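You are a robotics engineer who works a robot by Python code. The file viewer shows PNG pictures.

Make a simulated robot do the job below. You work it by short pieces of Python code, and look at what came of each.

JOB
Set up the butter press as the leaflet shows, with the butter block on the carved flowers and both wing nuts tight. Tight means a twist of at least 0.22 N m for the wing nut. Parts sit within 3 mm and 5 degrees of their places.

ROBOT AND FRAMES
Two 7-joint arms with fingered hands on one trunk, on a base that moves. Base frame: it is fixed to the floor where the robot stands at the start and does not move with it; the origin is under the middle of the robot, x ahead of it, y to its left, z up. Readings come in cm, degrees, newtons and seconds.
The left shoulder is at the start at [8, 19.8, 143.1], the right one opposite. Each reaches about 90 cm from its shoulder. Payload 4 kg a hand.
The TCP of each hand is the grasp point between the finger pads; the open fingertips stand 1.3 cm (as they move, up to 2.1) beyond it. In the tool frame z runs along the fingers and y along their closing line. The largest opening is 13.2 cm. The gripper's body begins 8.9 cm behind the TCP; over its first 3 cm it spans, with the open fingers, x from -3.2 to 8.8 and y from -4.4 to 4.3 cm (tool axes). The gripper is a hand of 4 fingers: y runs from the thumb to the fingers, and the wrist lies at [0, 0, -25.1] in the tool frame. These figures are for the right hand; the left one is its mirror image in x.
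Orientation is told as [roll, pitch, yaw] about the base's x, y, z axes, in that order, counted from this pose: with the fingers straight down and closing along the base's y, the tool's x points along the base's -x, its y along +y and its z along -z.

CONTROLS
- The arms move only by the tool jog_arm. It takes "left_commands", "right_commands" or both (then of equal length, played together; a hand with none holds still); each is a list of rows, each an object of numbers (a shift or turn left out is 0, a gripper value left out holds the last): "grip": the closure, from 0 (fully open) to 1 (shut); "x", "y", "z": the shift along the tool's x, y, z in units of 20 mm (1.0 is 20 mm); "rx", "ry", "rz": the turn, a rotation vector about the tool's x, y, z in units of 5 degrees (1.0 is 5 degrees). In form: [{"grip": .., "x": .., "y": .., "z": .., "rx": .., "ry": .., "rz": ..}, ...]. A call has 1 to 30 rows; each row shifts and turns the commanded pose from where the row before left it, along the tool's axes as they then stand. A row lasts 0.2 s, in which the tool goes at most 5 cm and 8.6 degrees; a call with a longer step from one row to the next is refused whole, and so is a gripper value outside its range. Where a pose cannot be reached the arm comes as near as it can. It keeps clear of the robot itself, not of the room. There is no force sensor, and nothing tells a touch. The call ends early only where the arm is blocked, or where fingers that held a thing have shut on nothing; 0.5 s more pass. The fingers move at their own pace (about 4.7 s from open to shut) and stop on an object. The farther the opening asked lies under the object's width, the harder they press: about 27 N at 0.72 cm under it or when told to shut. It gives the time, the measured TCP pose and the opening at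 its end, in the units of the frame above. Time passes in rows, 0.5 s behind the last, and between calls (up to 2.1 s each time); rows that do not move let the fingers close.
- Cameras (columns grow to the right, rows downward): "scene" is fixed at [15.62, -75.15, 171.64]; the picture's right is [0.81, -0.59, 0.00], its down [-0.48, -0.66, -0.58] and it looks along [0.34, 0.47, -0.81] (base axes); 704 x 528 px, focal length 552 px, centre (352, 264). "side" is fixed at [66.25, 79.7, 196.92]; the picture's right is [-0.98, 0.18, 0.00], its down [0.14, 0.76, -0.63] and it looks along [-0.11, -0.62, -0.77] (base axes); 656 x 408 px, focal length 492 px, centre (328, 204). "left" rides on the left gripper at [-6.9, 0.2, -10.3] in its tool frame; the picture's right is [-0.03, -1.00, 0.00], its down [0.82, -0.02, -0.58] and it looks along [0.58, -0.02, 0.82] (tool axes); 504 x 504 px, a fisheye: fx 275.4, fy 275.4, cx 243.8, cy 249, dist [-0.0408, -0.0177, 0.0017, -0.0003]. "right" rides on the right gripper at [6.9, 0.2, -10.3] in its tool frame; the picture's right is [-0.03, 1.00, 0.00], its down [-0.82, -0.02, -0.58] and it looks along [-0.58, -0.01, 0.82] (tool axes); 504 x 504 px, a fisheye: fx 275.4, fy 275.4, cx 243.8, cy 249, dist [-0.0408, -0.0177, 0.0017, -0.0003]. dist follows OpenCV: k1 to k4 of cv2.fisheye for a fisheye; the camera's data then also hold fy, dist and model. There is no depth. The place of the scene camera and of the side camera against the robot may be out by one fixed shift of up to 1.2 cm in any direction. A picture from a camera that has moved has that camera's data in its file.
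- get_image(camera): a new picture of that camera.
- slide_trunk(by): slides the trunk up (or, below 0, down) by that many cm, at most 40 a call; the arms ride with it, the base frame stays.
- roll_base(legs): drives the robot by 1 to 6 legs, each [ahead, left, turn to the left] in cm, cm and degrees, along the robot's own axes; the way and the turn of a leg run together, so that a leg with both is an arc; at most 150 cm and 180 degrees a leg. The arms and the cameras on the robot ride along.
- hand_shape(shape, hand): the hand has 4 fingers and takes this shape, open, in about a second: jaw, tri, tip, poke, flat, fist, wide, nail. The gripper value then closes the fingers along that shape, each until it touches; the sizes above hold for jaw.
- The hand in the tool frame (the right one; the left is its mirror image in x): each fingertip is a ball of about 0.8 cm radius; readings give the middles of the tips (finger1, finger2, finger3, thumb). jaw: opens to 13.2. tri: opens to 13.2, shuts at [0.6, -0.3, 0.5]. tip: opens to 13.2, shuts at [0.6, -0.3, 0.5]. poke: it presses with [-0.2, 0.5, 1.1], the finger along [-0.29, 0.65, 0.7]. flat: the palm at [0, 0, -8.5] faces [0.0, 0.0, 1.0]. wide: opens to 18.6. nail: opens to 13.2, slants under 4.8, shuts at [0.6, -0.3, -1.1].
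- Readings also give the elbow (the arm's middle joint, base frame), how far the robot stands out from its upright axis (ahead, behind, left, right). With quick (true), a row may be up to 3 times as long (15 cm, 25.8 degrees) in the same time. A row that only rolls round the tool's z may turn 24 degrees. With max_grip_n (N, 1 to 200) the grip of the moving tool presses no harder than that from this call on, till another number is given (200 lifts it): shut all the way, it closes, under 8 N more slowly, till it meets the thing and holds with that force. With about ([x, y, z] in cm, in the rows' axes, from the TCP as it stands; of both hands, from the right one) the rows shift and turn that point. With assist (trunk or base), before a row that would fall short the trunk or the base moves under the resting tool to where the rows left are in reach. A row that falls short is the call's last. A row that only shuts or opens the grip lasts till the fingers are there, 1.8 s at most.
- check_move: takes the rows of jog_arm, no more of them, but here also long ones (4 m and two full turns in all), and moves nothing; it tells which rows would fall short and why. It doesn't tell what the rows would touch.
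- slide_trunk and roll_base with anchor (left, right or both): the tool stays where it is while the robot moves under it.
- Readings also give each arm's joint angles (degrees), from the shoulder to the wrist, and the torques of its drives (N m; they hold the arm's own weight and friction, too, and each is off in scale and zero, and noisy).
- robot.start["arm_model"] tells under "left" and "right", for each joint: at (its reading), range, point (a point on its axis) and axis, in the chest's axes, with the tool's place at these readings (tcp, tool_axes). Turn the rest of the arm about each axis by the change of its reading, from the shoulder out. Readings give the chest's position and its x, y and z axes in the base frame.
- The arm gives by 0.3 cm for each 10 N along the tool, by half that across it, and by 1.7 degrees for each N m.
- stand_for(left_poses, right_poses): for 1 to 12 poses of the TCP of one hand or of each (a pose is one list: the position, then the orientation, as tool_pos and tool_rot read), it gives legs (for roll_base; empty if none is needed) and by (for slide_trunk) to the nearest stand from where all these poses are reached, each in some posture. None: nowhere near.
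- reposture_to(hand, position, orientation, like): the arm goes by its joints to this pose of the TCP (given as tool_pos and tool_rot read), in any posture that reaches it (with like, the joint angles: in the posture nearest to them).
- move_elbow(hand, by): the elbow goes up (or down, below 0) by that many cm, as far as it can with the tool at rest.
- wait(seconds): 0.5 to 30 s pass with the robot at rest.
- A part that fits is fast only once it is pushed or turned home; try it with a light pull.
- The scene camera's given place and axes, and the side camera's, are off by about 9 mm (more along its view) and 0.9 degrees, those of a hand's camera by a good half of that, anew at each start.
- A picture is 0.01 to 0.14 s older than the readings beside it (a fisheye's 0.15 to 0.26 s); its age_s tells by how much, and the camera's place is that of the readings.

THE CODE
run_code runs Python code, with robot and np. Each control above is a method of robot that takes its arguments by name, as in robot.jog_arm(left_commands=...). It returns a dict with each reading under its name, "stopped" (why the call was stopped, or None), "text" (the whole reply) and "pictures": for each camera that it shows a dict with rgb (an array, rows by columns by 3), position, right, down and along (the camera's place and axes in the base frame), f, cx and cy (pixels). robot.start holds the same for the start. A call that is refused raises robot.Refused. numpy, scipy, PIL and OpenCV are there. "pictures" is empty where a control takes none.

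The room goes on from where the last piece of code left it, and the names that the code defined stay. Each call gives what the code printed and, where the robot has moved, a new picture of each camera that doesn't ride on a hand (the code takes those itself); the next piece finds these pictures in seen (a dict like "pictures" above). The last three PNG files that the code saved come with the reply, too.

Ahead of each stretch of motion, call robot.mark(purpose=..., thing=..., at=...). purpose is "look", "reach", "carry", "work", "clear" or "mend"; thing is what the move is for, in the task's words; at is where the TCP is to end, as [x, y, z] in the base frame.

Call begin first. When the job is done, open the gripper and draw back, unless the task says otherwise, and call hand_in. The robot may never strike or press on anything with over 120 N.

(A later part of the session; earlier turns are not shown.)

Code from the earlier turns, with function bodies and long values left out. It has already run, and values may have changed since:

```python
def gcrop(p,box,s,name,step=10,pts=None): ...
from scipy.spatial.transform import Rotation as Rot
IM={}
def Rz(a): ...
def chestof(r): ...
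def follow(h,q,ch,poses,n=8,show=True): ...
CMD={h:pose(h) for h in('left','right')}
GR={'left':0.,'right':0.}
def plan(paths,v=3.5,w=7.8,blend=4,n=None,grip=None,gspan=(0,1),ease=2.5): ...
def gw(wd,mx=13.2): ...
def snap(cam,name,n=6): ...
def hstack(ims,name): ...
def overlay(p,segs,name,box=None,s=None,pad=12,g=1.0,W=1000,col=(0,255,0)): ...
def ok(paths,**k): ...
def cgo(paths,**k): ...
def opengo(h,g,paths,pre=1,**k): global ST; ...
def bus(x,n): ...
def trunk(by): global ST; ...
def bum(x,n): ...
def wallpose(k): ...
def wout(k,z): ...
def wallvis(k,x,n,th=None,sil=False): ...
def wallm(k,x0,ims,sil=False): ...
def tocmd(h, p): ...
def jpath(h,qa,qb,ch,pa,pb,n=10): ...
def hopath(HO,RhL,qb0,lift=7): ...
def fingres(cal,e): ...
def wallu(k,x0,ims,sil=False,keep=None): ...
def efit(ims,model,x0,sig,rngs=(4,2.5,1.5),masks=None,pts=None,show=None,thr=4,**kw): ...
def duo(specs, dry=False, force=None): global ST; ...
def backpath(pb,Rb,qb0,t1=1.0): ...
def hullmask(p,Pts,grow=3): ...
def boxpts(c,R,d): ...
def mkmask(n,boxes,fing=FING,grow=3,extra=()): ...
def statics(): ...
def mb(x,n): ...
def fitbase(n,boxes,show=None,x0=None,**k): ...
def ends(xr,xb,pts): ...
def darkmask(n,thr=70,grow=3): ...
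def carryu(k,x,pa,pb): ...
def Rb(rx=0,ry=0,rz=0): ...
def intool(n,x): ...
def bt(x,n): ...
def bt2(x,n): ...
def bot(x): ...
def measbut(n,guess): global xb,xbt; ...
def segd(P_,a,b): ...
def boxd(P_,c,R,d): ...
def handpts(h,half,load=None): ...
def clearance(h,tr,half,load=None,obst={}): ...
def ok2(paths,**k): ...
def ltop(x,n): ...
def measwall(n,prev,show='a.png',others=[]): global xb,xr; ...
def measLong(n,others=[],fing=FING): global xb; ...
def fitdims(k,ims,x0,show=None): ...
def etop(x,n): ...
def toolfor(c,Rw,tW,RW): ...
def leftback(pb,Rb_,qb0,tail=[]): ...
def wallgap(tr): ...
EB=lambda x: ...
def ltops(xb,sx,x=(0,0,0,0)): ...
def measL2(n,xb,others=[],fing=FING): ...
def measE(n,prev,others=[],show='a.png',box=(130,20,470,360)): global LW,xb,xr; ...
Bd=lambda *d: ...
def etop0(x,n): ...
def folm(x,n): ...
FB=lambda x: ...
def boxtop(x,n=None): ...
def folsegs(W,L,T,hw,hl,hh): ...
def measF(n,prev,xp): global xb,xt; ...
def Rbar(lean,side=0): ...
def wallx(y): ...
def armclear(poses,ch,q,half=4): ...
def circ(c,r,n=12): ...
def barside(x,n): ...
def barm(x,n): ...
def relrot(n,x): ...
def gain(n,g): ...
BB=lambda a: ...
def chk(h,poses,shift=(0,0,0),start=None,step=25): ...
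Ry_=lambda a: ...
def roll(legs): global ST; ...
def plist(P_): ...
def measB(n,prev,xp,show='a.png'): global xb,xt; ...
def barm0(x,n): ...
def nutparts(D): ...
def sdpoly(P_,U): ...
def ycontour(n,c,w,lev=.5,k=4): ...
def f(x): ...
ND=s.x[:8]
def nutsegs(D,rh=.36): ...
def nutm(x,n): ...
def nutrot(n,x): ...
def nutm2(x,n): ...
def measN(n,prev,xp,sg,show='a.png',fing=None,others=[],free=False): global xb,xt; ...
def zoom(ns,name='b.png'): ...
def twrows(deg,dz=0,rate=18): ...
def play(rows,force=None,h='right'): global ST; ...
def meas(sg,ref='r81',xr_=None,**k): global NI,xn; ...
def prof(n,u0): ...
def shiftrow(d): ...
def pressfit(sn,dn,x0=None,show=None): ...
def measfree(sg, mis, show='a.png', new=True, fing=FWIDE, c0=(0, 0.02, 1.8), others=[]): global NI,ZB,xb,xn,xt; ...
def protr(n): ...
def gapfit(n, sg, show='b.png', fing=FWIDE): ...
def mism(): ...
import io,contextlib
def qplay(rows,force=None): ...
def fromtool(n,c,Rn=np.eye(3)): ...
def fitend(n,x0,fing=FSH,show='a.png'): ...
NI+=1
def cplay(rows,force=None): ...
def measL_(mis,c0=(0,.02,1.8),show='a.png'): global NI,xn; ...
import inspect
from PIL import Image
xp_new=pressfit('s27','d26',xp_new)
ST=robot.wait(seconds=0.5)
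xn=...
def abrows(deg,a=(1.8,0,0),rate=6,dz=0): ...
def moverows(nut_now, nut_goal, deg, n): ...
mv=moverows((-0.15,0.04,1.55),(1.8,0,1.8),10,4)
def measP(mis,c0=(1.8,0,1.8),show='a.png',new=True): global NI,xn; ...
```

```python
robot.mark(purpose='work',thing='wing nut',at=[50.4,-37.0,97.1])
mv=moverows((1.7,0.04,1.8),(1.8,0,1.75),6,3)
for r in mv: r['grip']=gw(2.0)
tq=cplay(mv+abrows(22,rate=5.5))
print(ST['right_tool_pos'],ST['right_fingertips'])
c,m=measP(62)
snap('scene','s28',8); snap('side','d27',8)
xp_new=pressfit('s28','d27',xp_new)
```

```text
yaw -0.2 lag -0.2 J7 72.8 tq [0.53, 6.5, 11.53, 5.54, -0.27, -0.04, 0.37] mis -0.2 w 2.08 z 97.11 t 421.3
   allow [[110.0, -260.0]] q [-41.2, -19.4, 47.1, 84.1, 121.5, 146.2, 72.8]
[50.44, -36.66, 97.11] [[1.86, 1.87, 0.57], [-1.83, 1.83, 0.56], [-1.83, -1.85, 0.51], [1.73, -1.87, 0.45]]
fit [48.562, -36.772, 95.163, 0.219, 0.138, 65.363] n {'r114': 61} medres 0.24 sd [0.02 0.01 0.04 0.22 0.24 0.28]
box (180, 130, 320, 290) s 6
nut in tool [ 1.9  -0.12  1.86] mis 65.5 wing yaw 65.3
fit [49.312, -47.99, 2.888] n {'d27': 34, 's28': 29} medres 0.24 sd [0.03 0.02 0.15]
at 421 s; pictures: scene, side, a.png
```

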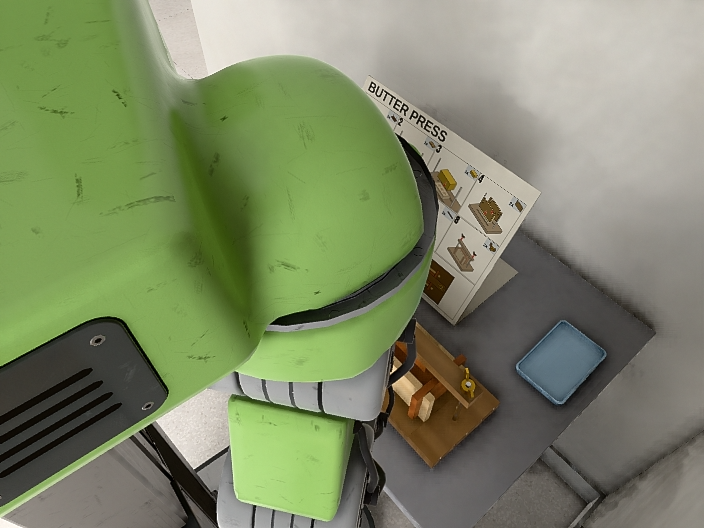

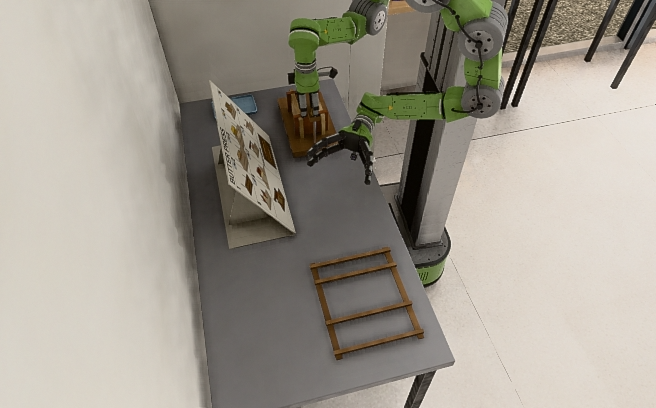

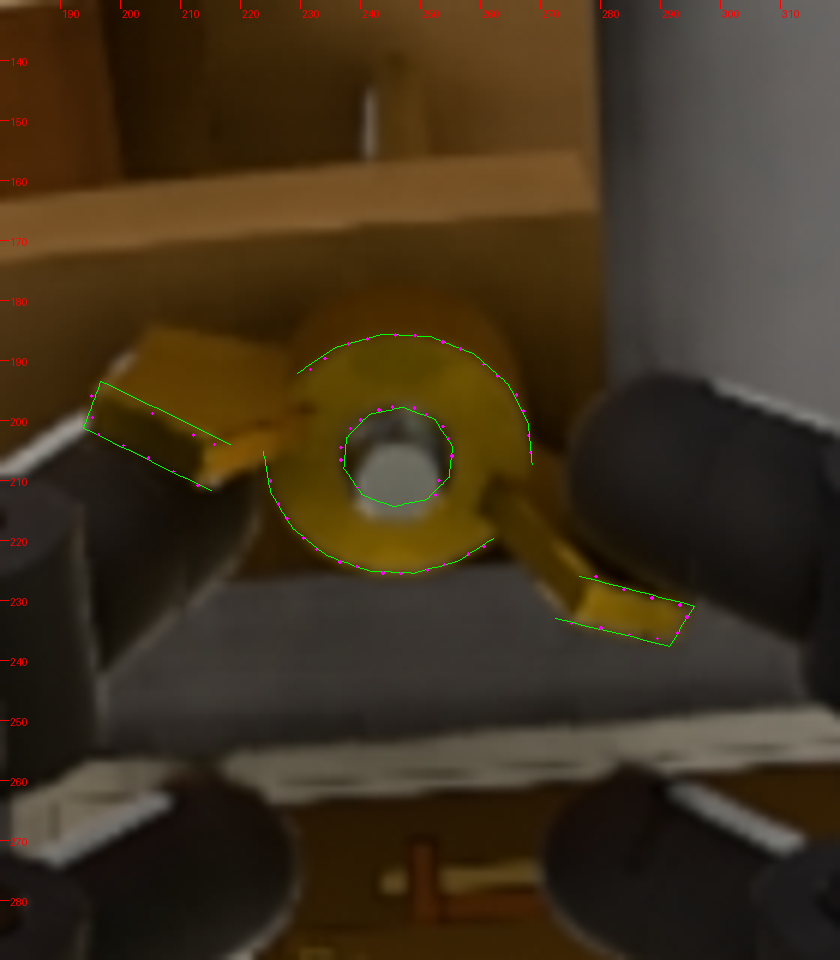

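```python
tq=cplay(moverows((1.86,-0.07,1.8),(1.8,0,1.8),7,2))
print(ST['right_tool_pos'],ST['right_fingertips'])
c,m=measP(70,c0=(1.85,-.05,1.85))
if tq<0.56 and m<75:
    tq=cplay(abrows(6,rate=3))
    print(ST['right_tool_pos'],ST['right_fingertips'])
    c,m=measP(m+3,c0=c)
snap('scene','s29',8); snap('side','d28',8)
xp_new=pressfit('s29','d28',xp_new)
```

```text
yaw -5.9 lag 1.1 J7 77.6 tq [1.77, 5.97, 11.54, 4.76, -0.53, 0.09, 0.91] mis -1.6 w 2.09 z 97.11 t 422.2
   allow [[100.0, -270.0]] q [-41.0, -19.2, 46.1, 85.1, 120.9, 147.0, 77.6]
[50.39, -37.02, 97.11] [[1.79, 2.06, 0.6], [-1.83, 1.83, 0.56], [-1.83, -1.85, 0.51], [1.68, -1.88, 0.65]]
fit [48.552, -36.652, 95.203, 0.365, 0.227, 66.843] n {'r115': 58} medres 0.19 sd [0.02 0.01 0.04 0.22 0.24 0.3 ]
box (180, 130, 320, 290) s 6
nut in tool [ 1.81 -0.04  1.89] mis 72.6 wing yaw 66.7
fit [49.282, -48.005, 3.096] n {'d28': 35, 's29': 28} medres 0.25 sd [0.03 0.02 0.16]
at 422 s; pictures: scene, side, a.png
```

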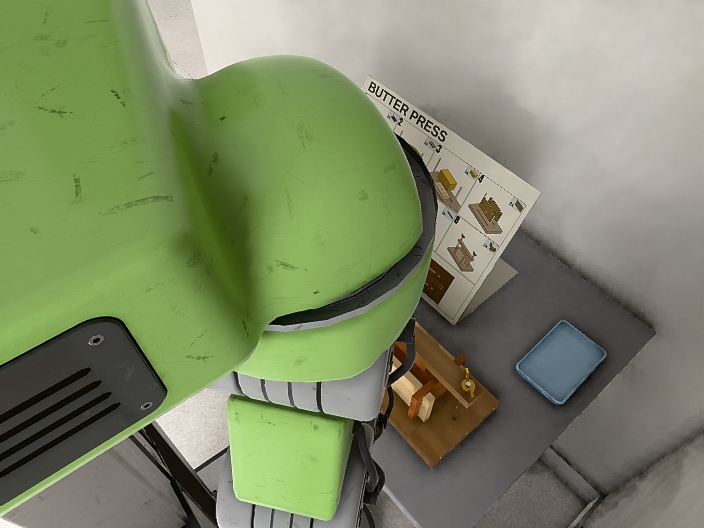

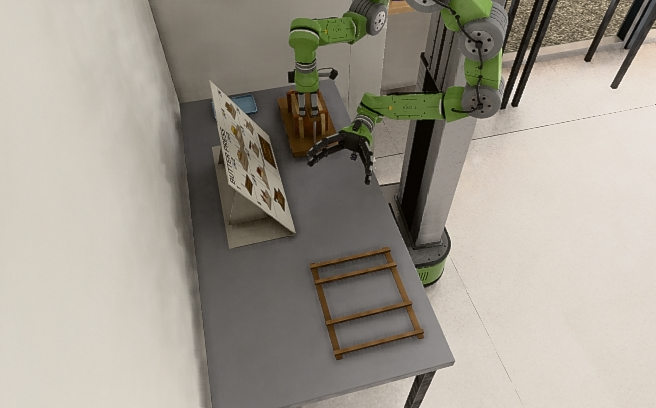

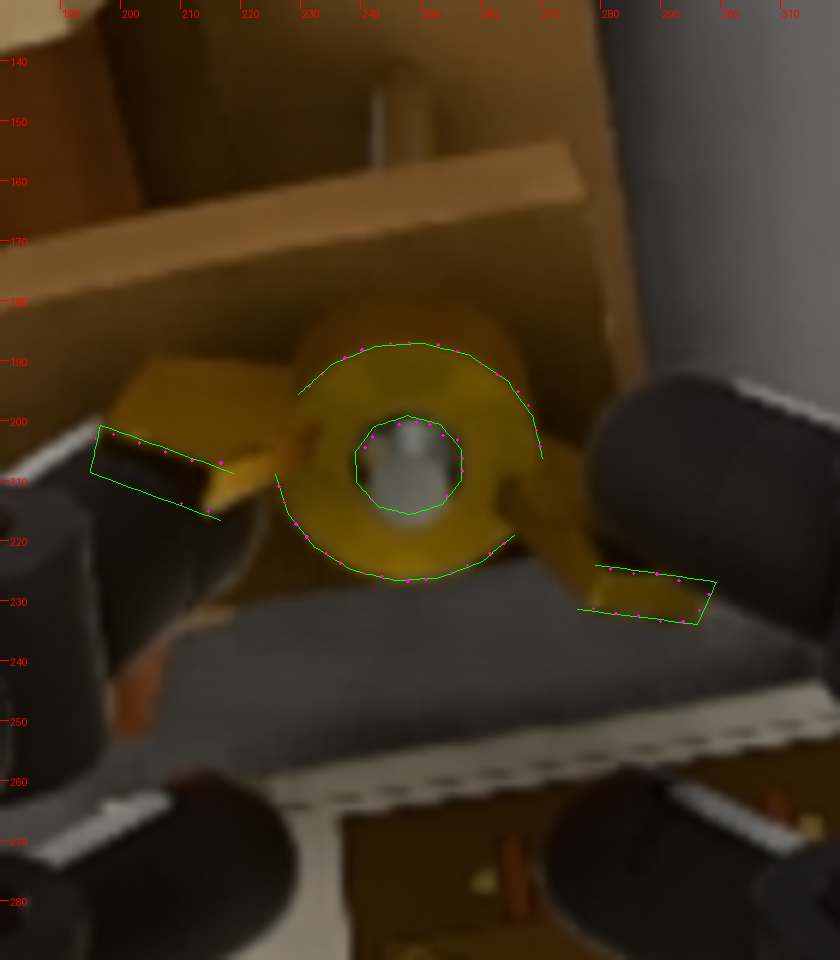

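```python
print(GR, CMD['right'][0])
nA=np.array([49.69,-58.55,97.05])
RA=Ry_(17); pA=nA-RA@[1.8,0,0]
print(pA)
print(robot.stand_for(right_poses=[list(map(float,np.r_[nA-Ry_(y)@[1.8,0,0],0,0,y])) for y in (17,-30,-80,-130)])['text'])
```

```text
{'left': 0.23655913978494636, 'right': 1.0} [ 50.1  -36.83  96.96]
[ 51.41 -58.02  97.05]
legs: []
by: 0.0
at 422 s; pictures: scene, side
```

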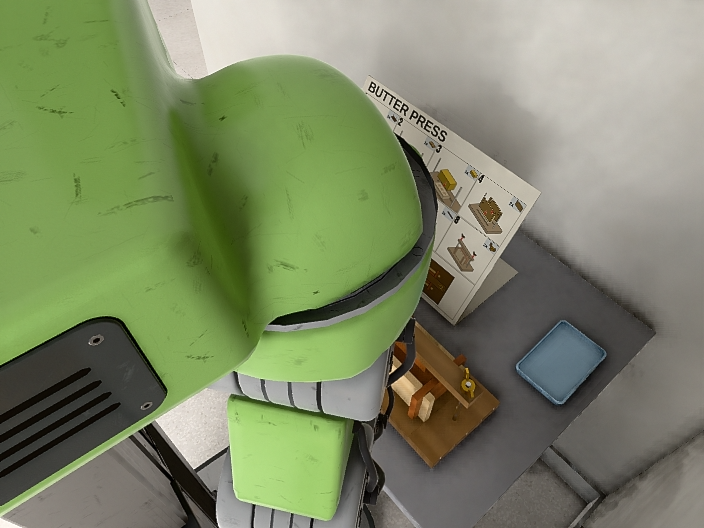

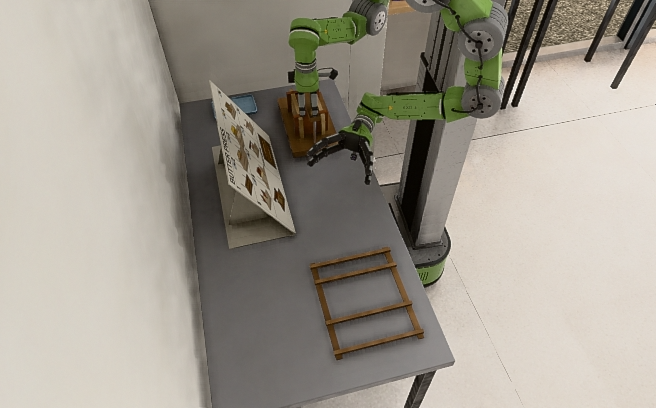

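```python
p_,R_=CMD['right']; nB=p_+R_@[1.8,0,0]
R1=Ry_(13); p1=nB-R1@[1.8,0,0]
wps=[(p1,R1),(p1+[0,0,5.0],Ry_(14)),(pA+[0,0,5.0],RA),(pA+[0,0,2.6],RA)]
rows,traj=plan({'right':wps},v=3.5,w=7,blend=1.2,grip={'right':gw(2.8)})
for (p,R) in traj['right']: print(np.round(p+R@[1.8,0,0],2),round(np.degrees(np.arctan2(-R[1,0],-R[0,0])),1))
print(ok({'right':wps},v=3.5,w=7,blend=1.2))
```

```text
[ 48.31 -36.61  96.96] -5.7
[ 48.29 -36.61  96.96] -1.8
[ 48.29 -36.61  96.96] 4.7
[ 48.3  -36.61  97.02] 11.2
[ 48.32 -36.63  99.94] 13.6
[ 48.42 -38.34 101.96] 14.2
[ 48.63 -41.6  101.98] 14.7
[ 48.83 -44.85 101.99] 15.1
[ 49.04 -48.11 102.01] 15.6
[ 49.24 -51.37 102.02] 16.0
[ 49.44 -54.63 102.03] 16.5
[ 49.65 -57.88 101.97] 16.9
[ 49.69 -58.55 100.3 ] 17.0
[ 49.69 -58.55  99.65] 17.0
True
at 422 s; pictures: scene, side
```

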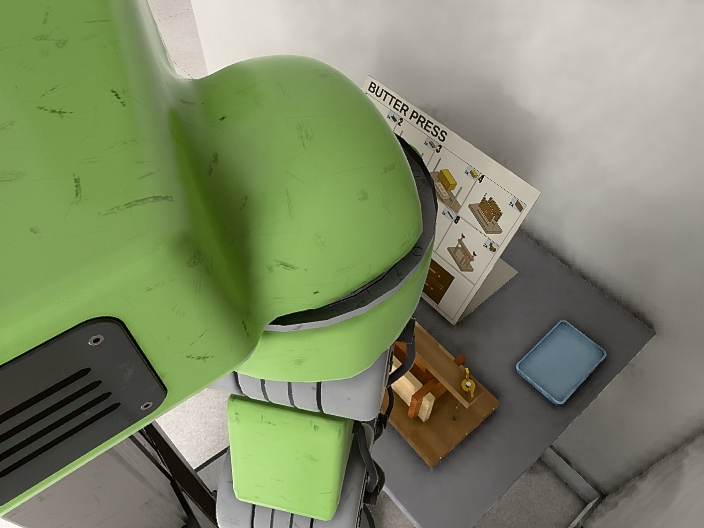

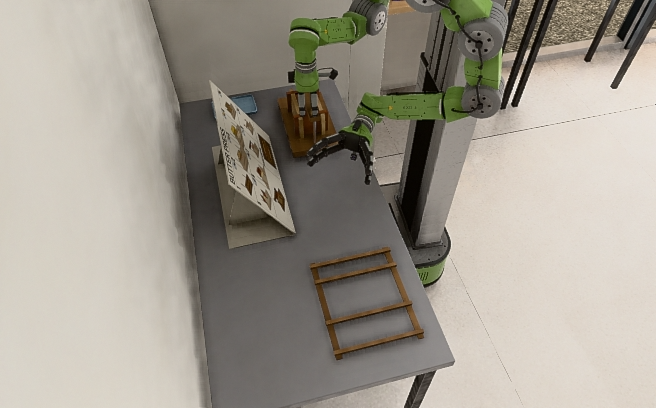

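```python
robot.mark(purpose='clear',thing='wing nut',at=[float(v) for v in p1+[0,0,3.0]])
cgo({'right':[(p1,R1),(p1+[0,0,3.0],Ry_(14))]},v=1.8,w=7,blend=0.8,grip={'right':gw(2.8)})
c,m=measP(52,c0=(1.8,0,4.85),show=None); nBname=f'r{NI}'
imB=gcrop(gain(nBname,2),(180,100,320,240),5,'/tmp/x.jpg')
robot.mark(purpose='reach',thing='wing nut',at=[float(v) for v in pA])
cgo({'right':[(p1+[0.1,-1.0,4.6],Ry_(14)),(pA+[0,1.0,4.6],RA),(pA+[0,0,2.6],RA)]},v=3.2,w=7,blend=2)
c,m=measP(40,c0=(1.8,0,4.45),show=None)
imA=gcrop(gain(f'r{NI}',2),(180,100,320,240),5,'/tmp/x.jpg')
hstack([imB,imA],'b.png')
overlay(IM[f'r{NI}'],nutm2(xn,''),'a.png',box=(180,100,320,240),s=6)
print(ST['right_joint torques'])
```

```text
7 rows
right pos [ 50.3  -36.25 100.08] rot [0.1, 0.0, 13.5] err [ 0.23 -0.04  0.12] [ 0.1   0.02 -0.5 ] w 2.87
   q [-41.8, -22.7, 56.5, 80.4, 116.8, 151.8, 55.1] tq [0.41, 6.4, 11.31, 5.23, 0.0, 0.18, 0.13] elb [28.83, -56.09, 115.97]
t 423.9 chest [16.19, -40.02, 143.36] stopped None
fit [48.559, -36.699, 95.368, -0.079, -0.041, 67.027] n {'r116': 56} medres 0.18 sd [0.02 0.01 0.06 0.23 0.24 0.28]
nut in tool [1.82 0.   4.72] mis 53.5 wing yaw 67.0
10 rows
right pos [ 51.8  -58.29  99.72] rot [0.0, 0.2, 16.8] err [ 0.39 -0.27  0.07] [-0.06  0.19 -0.2 ] w 2.87
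   q [-3.4, -46.8, 70.2, 86.7, 123.9, 142.8, 20.5] tq [0.15, 2.39, 10.14, 5.16, 0.07, -0.01, 0.19] elb [21.98, -60.25, 117.93]
t 426.4 chest [16.17, -40.07, 143.37] stopped None
fit [49.799, -58.761, 95.139, -0.067, 0.131, 57.421] n {'r117': 60} medres 0.18 sd [0.02 0.01 0.05 0.22 0.24 0.26]
nut in tool [1.82 0.07 4.57] mis 40.5 wing yaw 57.3
box (180, 100, 320, 240) s 6
[0.15, 2.39, 10.14, 5.16, 0.07, -0.01, 0.19]
at 426 s; pictures: scene, side, b.png, a.png
```

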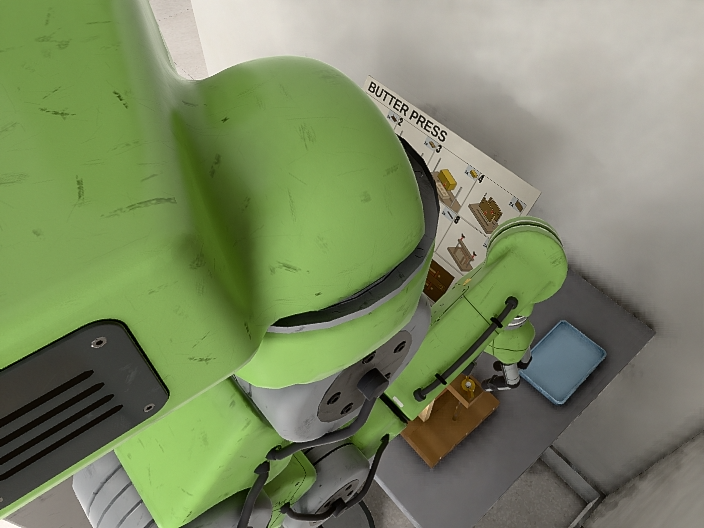

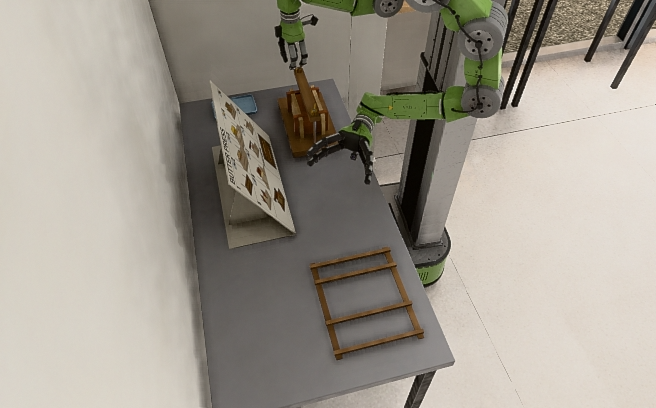

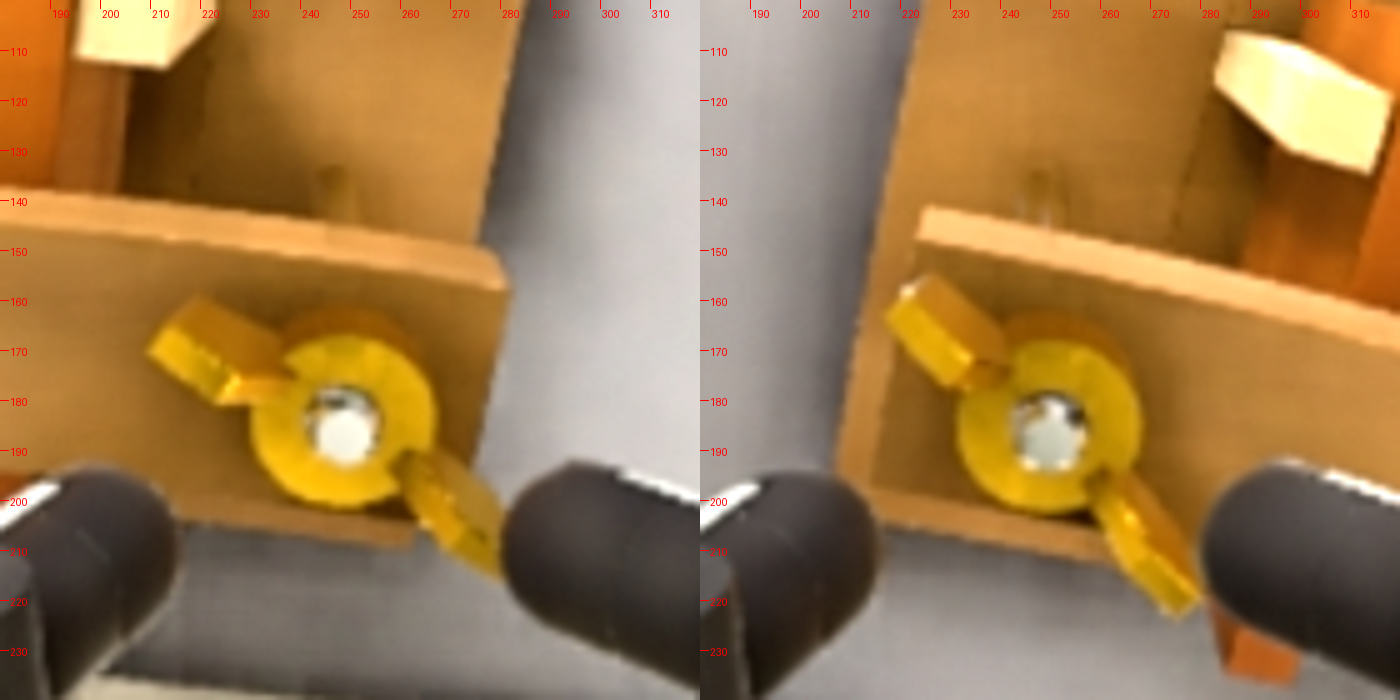

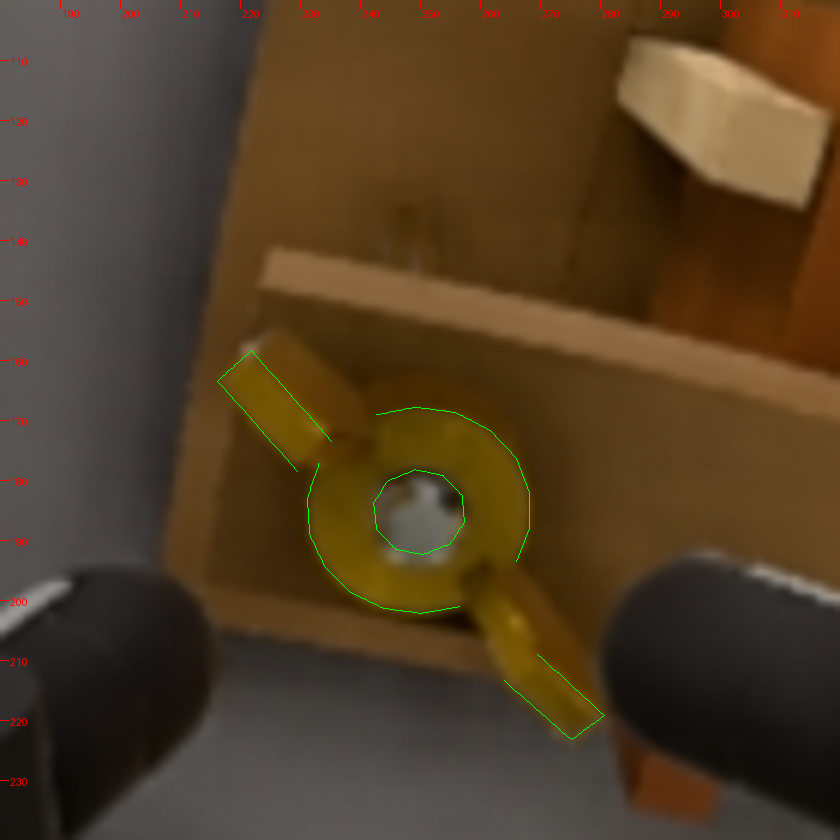

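```python
mv=moverows((1.82,0.07,4.52),(1.8,0,1.8),0,4)
tq=cplay(mv)
c,m=measP(40,c0=(1.8,0,1.85),show=None)
robot.mark(purpose='work',thing='wing nut',at=[51.8,-59.0,97.0])
assert np.abs(c[:2]-[1.8,0]).max()<0.3
cc=np.r_[c[:2],min(c[2],1.9)]
mv=moverows(cc,(1.8,0,1.8),6,3)
for r in mv: r['grip']=gw(2.0)
tq=cplay(mv+abrows(18,rate=4.5))
print(ST['right_tool_pos'],ST['right_fingertips'])
c,m=measP(62)
```

```text
yaw 16.8 lag -0.2 J7 24.8 tq [-0.03, 2.41, 9.87, 5.64, 0.08, 0.01, 0.21] mis 2.1 w 2.87 z 97.06 t 427.5
   allow [[170.0, -210.0]] q [-3.7, -43.7, 63.4, 87.5, 127.9, 137.3, 24.8]
fit [49.933, -58.644, 94.848, 0.259, 0.296, 57.02] n {'r118': 53} medres 0.15 sd [0.02 0.01 0.04 0.22 0.25 0.23]
nut in tool [1.86 0.02 2.1 ] mis 40.0 wing yaw 56.8
yaw -6.7 lag 0.3 J7 46.0 tq [-0.11, 0.82, 8.62, 3.92, 0.0, 0.26, 0.42] mis 1.9 w 1.82 z 97.04 t 429.4
   allow [[140.0, -230.0]] q [-1.9, -42.9, 61.4, 89.4, 127.4, 138.3, 46.0]
[51.56, -58.83, 97.04] [[1.81, 1.39, 0.36], [-1.79, 1.44, 0.49], [-1.81, -1.47, 0.47], [1.72, -1.66, 0.53]]
fit [49.942, -58.691, 95.137, 0.01, 0.144, 54.86] n {'r119': 52} medres 0.35 sd [0.02 0.01 0.04 0.22 0.24 0.27]
box (180, 130, 320, 290) s 6
nut in tool [1.72 0.07 1.98] mis 61.6 wing yaw 54.9
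at 429 s; pictures: scene, side, a.png
```

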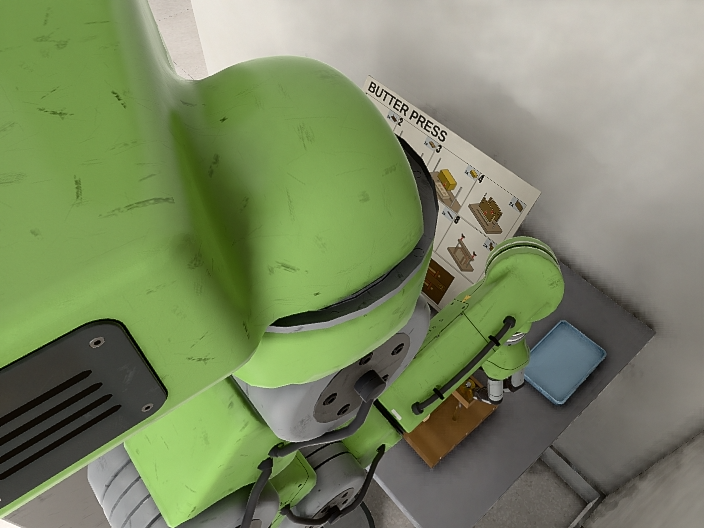

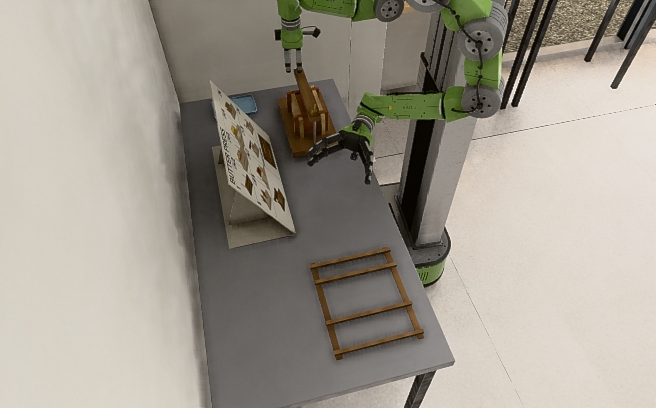

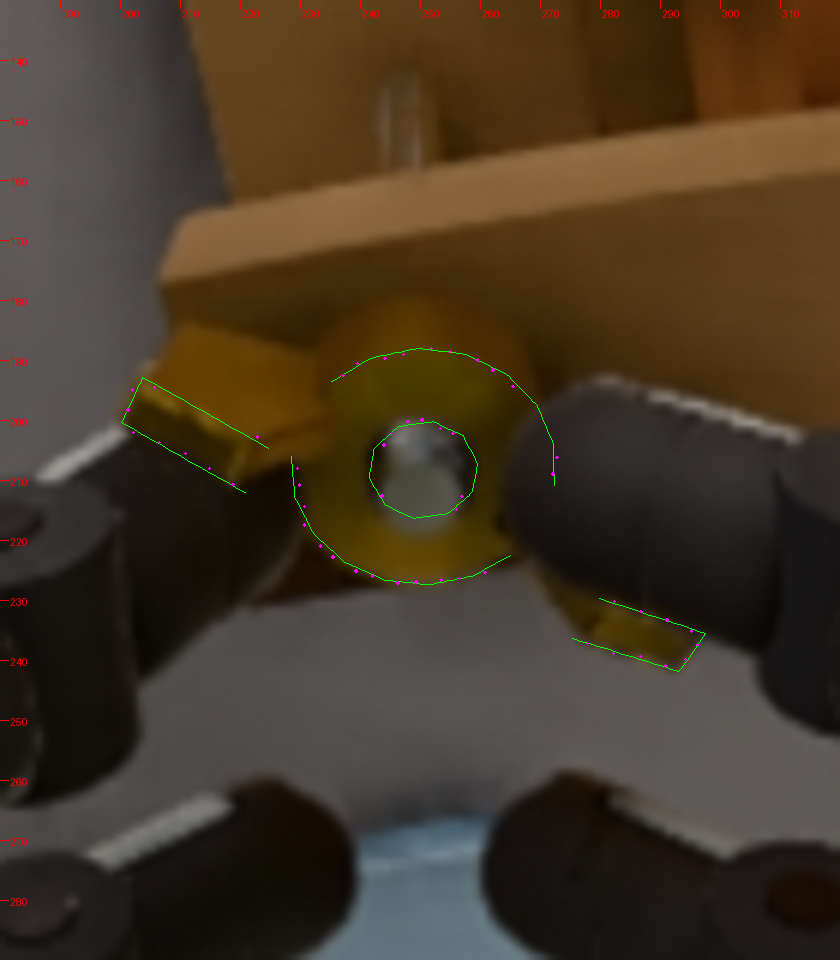

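```python
for i in range(3):
    tq=cplay(abrows(4.5,rate=2.5))
    print(ST['right_tool_pos'],ST['right_fingertips'])
    c,m=measP(m+3,c0=(1.75,0.05,1.95))
    if tq>0.66 or m>75: break
snap('scene','s30',8); snap('side','d29',8)
xp_new=pressfit('s30','d29',xp_new)
```

```text
yaw -11.0 lag 0.5 J7 49.9 tq [0.37, 0.14, 8.17, 4.68, 0.27, 0.61, 0.51] mis 1.5 w 2.01 z 96.98 t 430.2
   allow [[140.0, -230.0]] q [-1.9, -42.5, 60.6, 90.1, 127.0, 138.6, 49.9]
[51.58, -59.02, 96.98] [[1.83, 1.55, 0.43], [-1.8, 1.64, 0.5], [-1.84, -1.72, 0.5], [1.74, -1.82, 0.51]]
fit [49.849, -58.668, 95.087, -0.014, 0.119, 55.374] n {'r120': 46} medres 0.21 sd [0.02 0.01 0.04 0.22 0.24 0.3 ]
box (180, 130, 320, 290) s 6
nut in tool [ 1.75 -0.01  1.9 ] mis 66.4 wing yaw 55.4
yaw -15.5 lag 0.5 J7 53.5 tq [1.37, 0.9, 8.03, 4.45, 0.05, 0.42, 0.71] mis -0.2 w 2.02 z 97.01 t 430.9
   allow [[130.0, -240.0]] q [-1.6, -42.0, 59.8, 90.6, 126.5, 139.3, 53.5]
[51.58, -59.23, 97.01] [[1.8, 1.66, 0.42], [-1.8, 1.64, 0.5], [-1.84, -1.72, 0.5], [1.59, -1.72, 0.52]]
fit [49.849, -58.722, 95.146, 0.107, 0.24, 53.378] n {'r121': 49} medres 0.24 sd [0.02 0.01 0.04 0.22 0.24 0.28]
box (180, 130, 320, 290) s 6
nut in tool [1.77 0.02 1.84] mis 68.7 wing yaw 53.2
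fit [49.322, -48.012, 2.885] n {'d29': 47, 's30': 29} medres 0.23 sd [0.03 0.02 0.14]
at 431 s; pictures: scene, side, a.png
```

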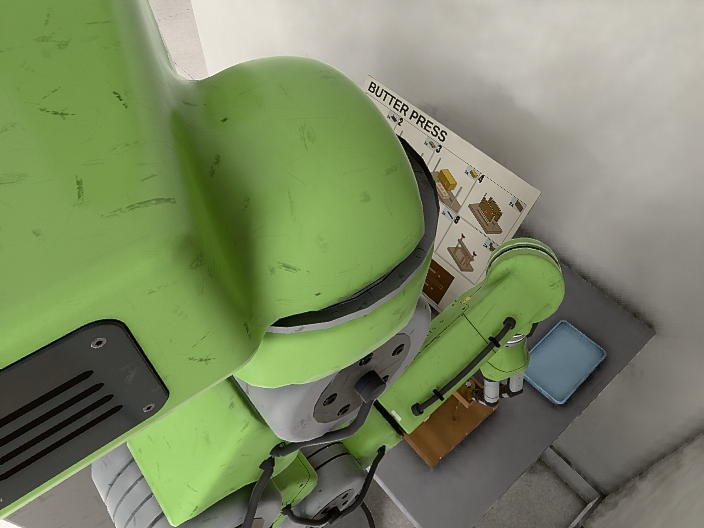

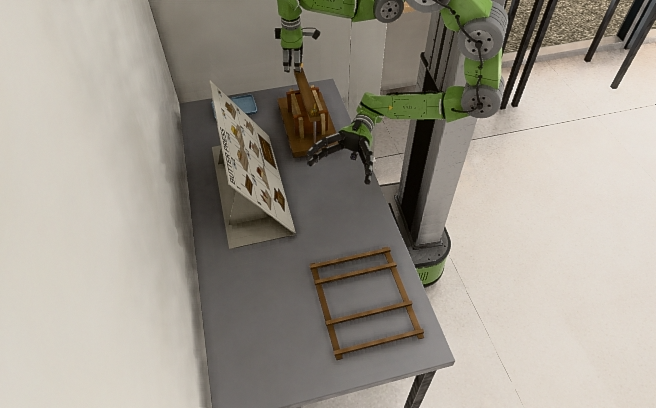

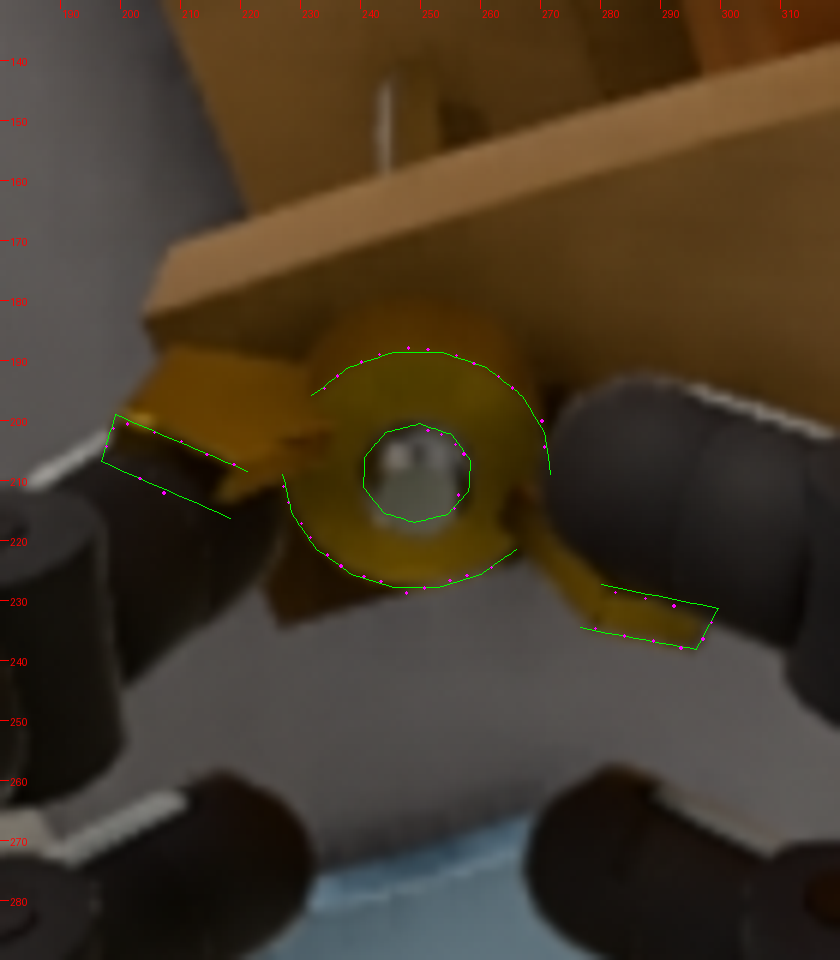

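```python
p_,R_=CMD['right']; nA2=p_+R_@[1.8,0,0]
R1=Ry_(3); p1=nA2-R1@[1.8,0,0]
pend=np.array([45.,-50.,113.])
robot.mark(purpose='clear',thing='wing nut',at=[float(v) for v in pend])
print(ok({'right':[(p1,R1),(p1+[0,0,8],R1),(pend,R1)]},v=3,w=7,blend=1))
cgo({'right':[(p1,R1),(p1+[0,0,2.8],R1)]},v=1.8,w=7,blend=0.8,grip={'right':gw(3.2)})
c,m=measP(51,c0=(1.8,0,4.65),show=None); nAname=f'r{NI}'
overlay(IM[nAname],nutm2(xn,''),'a.png',box=(180,100,320,240),s=6)
snap('left','l90',8)
Image.fromarray(gain('l90',1.5)).resize((1008,1008),Image.LANCZOS).save('c.png')
```

```text
right hand would fall short: row 10, 11, 12, 13 (row 10: joint 2, 3, 6 at its end (1 is at the shoulder); short by 0.9 cm and 0.0 degrees; no clear posture reaches the last pose from here; it does with the base -20.0 cm ahead and 0.0 to the left; it does with the tool turned by [11.0, -10.0, 0.0] degrees about the base axes; with assist the robot looks for a place from which the rows are in reach)
right fingertips at the last pose, as now bent (base frame): [[43.4, -48.5, 112.7], [47.0, -48.3, 112.6], [47.1, -51.7, 112.6], [43.7, -51.9, 112.6]]
False
7 rows
right pos [ 51.76 -58.61  99.69] rot [0.2, -0.1, 2.9] err [ 0.37 -0.21  0.06] [ 0.2  -0.09 -0.1 ] w 3.29
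   q [-2.7, -46.0, 68.5, 88.2, 123.5, 143.5, 33.4] tq [0.03, 2.36, 10.13, 5.18, 0.02, 0.14, 0.19] elb [21.81, -60.13, 117.58]
t 432.6 chest [16.25, -40.1, 143.18] stopped None
fit [49.94, -58.787, 95.298, -0.161, 0.011, 54.274] n {'r122': 61} medres 0.21 sd [0.02 0.01 0.05 0.22 0.24 0.28]
nut in tool [ 1.72 -0.07  4.41] mis 51.4 wing yaw 54.3
box (180, 100, 320, 240) s 6
at 433 s; pictures: scene, side, a.png, c.png
```

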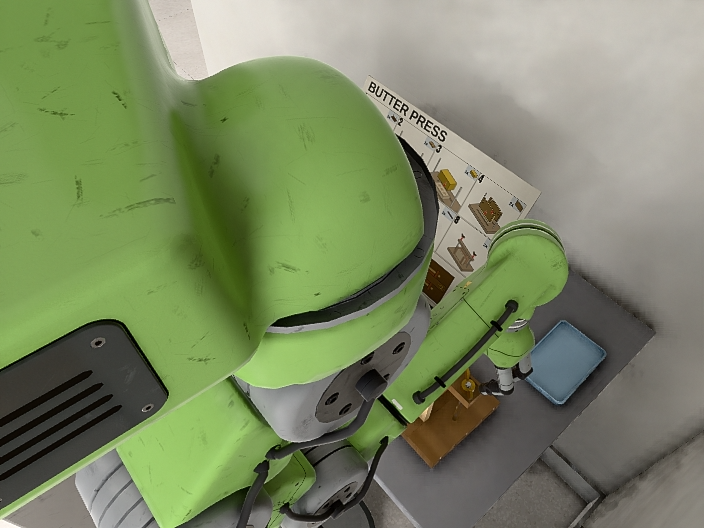

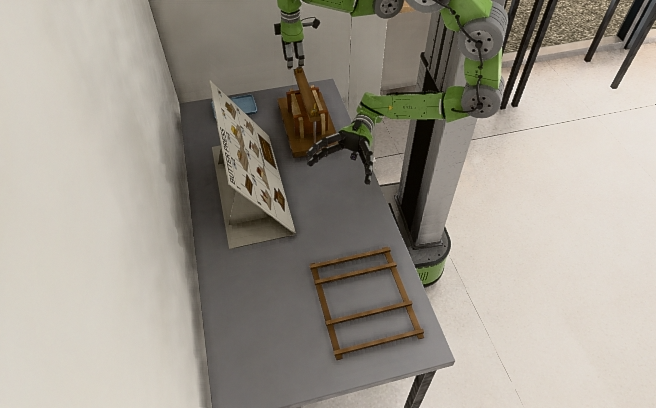

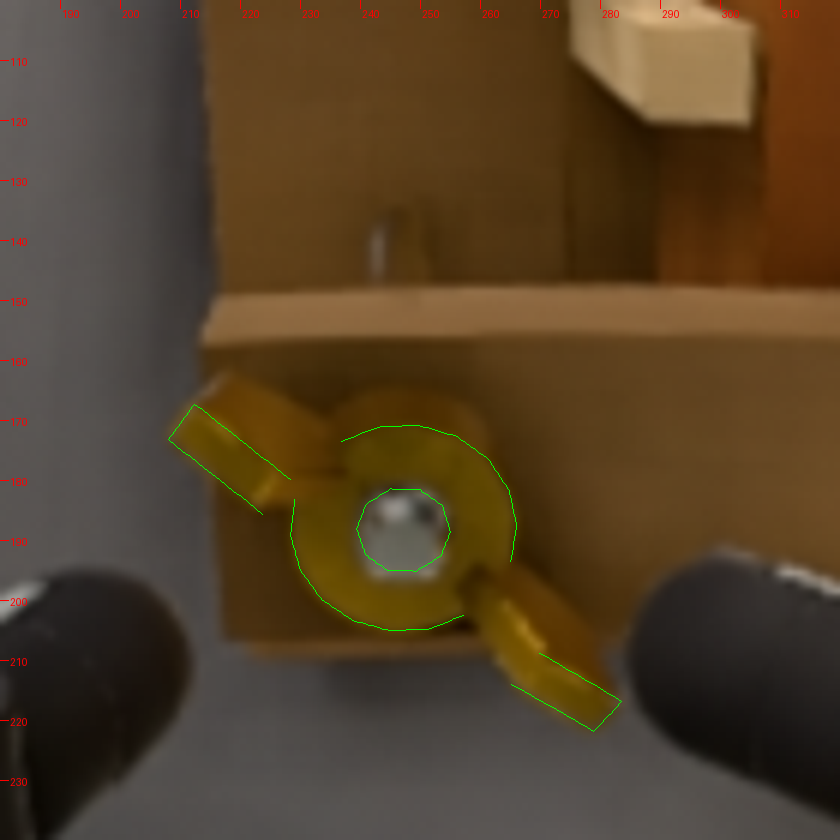

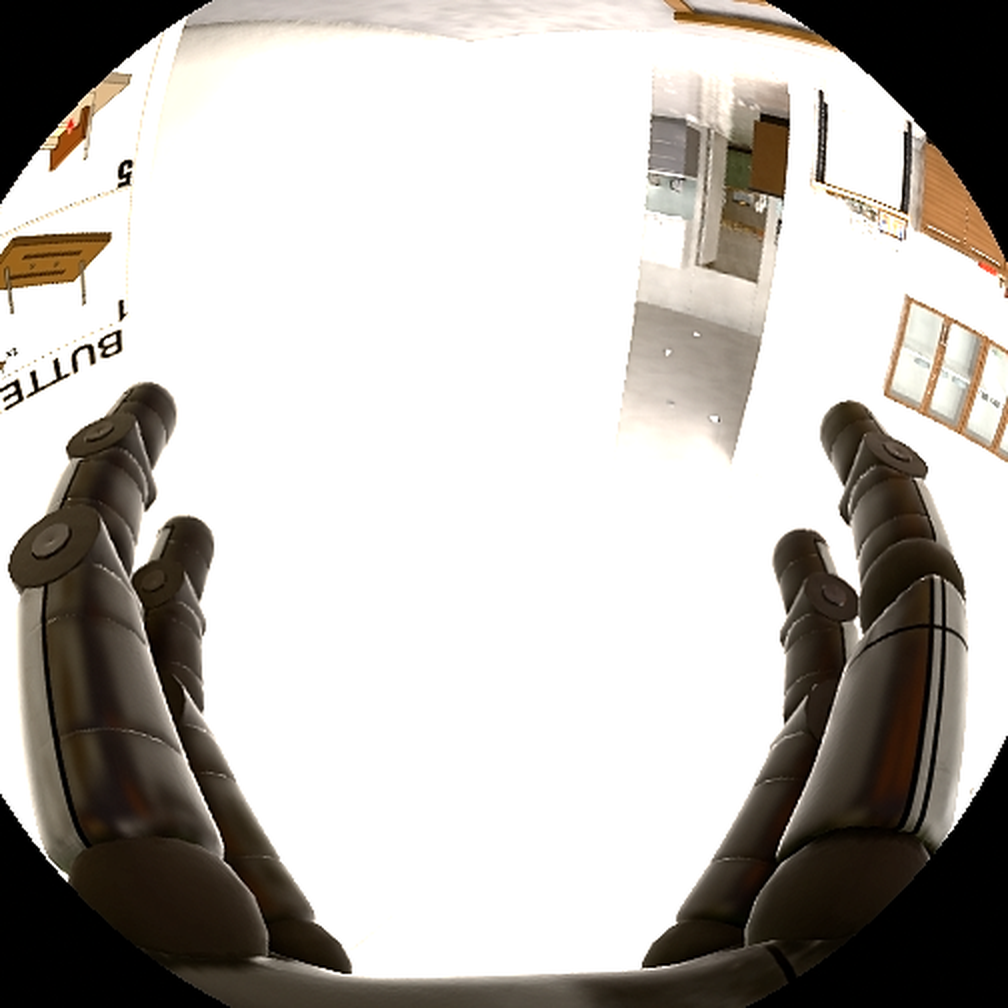

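```python
p_,R_=CMD['right']
for pe,rx,ry in [((47,-51,112),8,-18),((48,-50,113),10,-22),((50,-50,113),10,-20),((46,-50,113),10,-30)]:
    Re=Rot.from_euler('xy',[rx,ry],degrees=True).as_matrix()@R1
    w_={'right':[(p_+[0,0.5,4],R_),(np.array(pe,float),Re)]}
    print(pe,rx,ry,ok(w_,v=2.5,w=5,blend=3))
```

```text
(47, -51, 112) 8 -18 True
(48, -50, 113) 10 -22 True
(50, -50, 113) 10 -20 True
(46, -50, 113) 10 -30 True
(h, q, ch, poses, n=8, show=True)
at 433 s; pictures: scene, side
```

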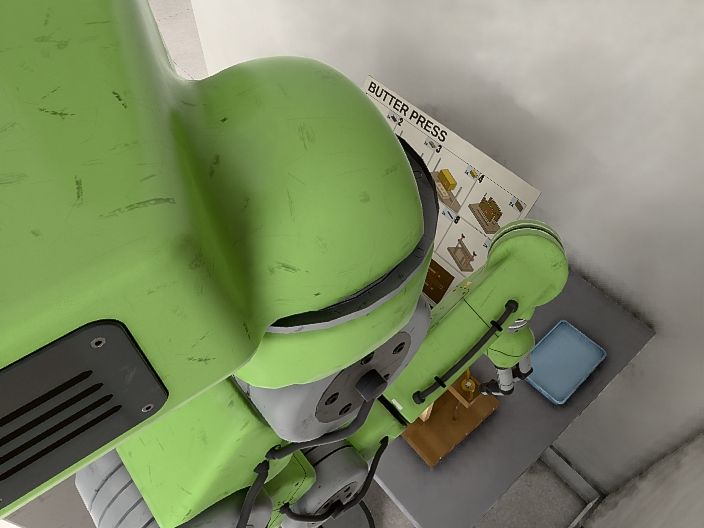

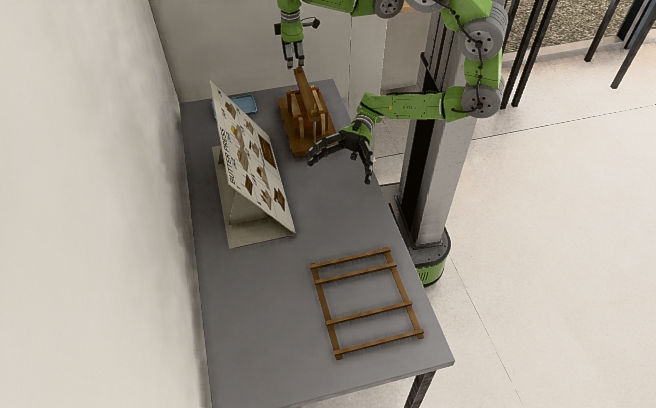

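```python
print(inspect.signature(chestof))
ch=(np.array(ST['chest position']),np.array(ST['chest axes']).T); q=np.array(ST['right_joint angles'])
for pe,rx,ry in [((47,-51,112),8,-18),((52,-50,111),0,-15),((53,-49,112),0,-20),((52,-50,111),5,-15)]:
    Re=Rot.from_euler('xy',[rx,ry],degrees=True).as_matrix()@R1
    w_=[(p_+[0,0.5,4],R_),(np.array(pe,float),Re)]
    follow('right',q,ch,w_); print(ok({'right':w_},v=2.5,w=5,blend=3))
```

```text
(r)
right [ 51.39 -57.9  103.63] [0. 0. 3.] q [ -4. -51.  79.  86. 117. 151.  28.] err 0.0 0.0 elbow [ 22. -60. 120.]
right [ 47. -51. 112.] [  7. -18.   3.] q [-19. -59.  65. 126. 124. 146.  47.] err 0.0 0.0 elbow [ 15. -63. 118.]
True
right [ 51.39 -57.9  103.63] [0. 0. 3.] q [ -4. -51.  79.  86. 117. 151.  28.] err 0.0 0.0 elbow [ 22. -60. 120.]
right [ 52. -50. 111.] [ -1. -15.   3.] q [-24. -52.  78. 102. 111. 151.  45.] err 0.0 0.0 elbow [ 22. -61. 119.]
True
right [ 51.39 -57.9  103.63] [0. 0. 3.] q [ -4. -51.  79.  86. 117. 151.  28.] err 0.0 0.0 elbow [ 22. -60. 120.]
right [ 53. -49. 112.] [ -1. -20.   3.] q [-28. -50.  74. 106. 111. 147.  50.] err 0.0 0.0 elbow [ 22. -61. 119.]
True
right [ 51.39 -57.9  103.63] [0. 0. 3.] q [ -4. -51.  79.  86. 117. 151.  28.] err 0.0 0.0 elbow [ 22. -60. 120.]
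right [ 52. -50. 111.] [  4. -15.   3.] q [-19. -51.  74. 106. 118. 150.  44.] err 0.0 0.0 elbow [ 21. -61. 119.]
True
at 433 s; pictures: scene, side
```

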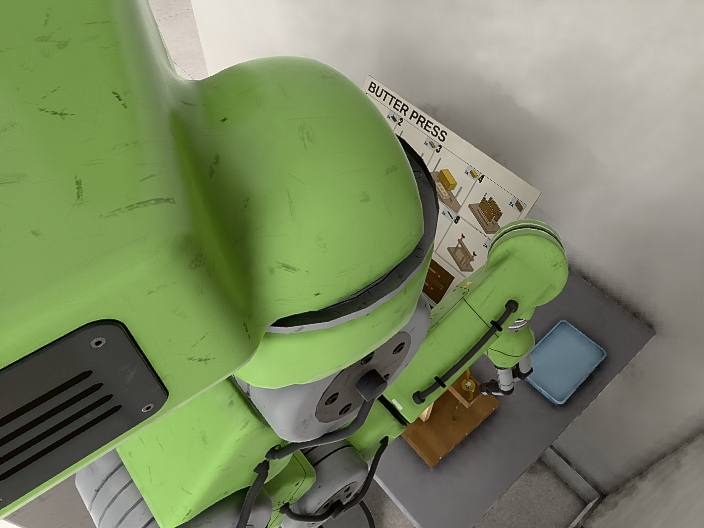

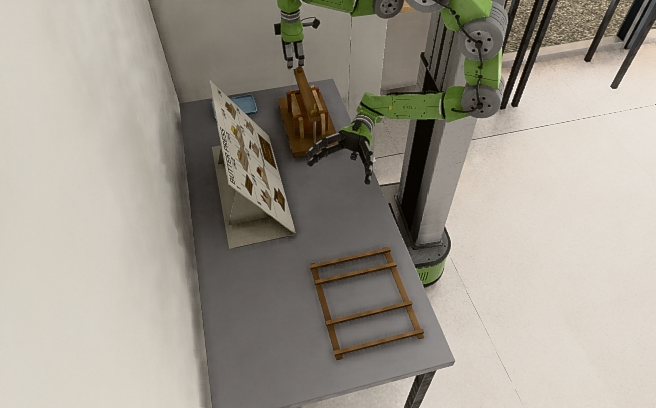

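```python
pe=np.array([51.,-49.,112.]); Re=Rot.from_euler('xy',[0,-20],degrees=True).as_matrix()@R1
robot.mark(purpose='clear',thing='butter press',at=[float(v) for v in pe])
cgo({'right':[(p_+[0,0.5,4],R_),(pe,Re)]},v=2.2,w=4,blend=3,grip={'right':gw(9.5)},gspan=(0.2,1))
NI+=1; snap('right',f'r{NI}',8); nF=f'r{NI}'
Image.fromarray(gain(nF,1.4)).resize((1260,1260),Image.LANCZOS).rotate(180).save('a.png')
snap('scene','s31',8); snap('side','d30',8)
xp_new=pressfit('s31','d30',xp_new)
hstack([gcrop(gain('d30',1.5),(265,50,345,165),8,'/tmp/x.jpg'),gcrop(gain('s31',1.2),(385,320,510,480),6,'/tmp/x.jpg')],'b.png')
```

```text
10 rows
right pos [ 51.3  -49.25 111.97] rot [-1.1, -20.0, 3.0] err [ 0.3  -0.25 -0.03] [-0.01 -0.03 -0.2 ] w 9.22
   q [-30.0, -53.6, 73.9, 109.7, 110.1, 146.8, 52.5] tq [1.11, 1.03, 9.2, 5.2, -0.04, -0.22, 0.14] elb [20.36, -62.17, 118.87]
t 434.9 chest [16.24, -40.09, 143.18] stopped None
fit [49.317, -47.999, 2.894] n {'d30': 47, 's31': 29} medres 0.25 sd [0.03 0.02 0.15]
at 435 s; pictures: scene, side, a.png, b.png
```

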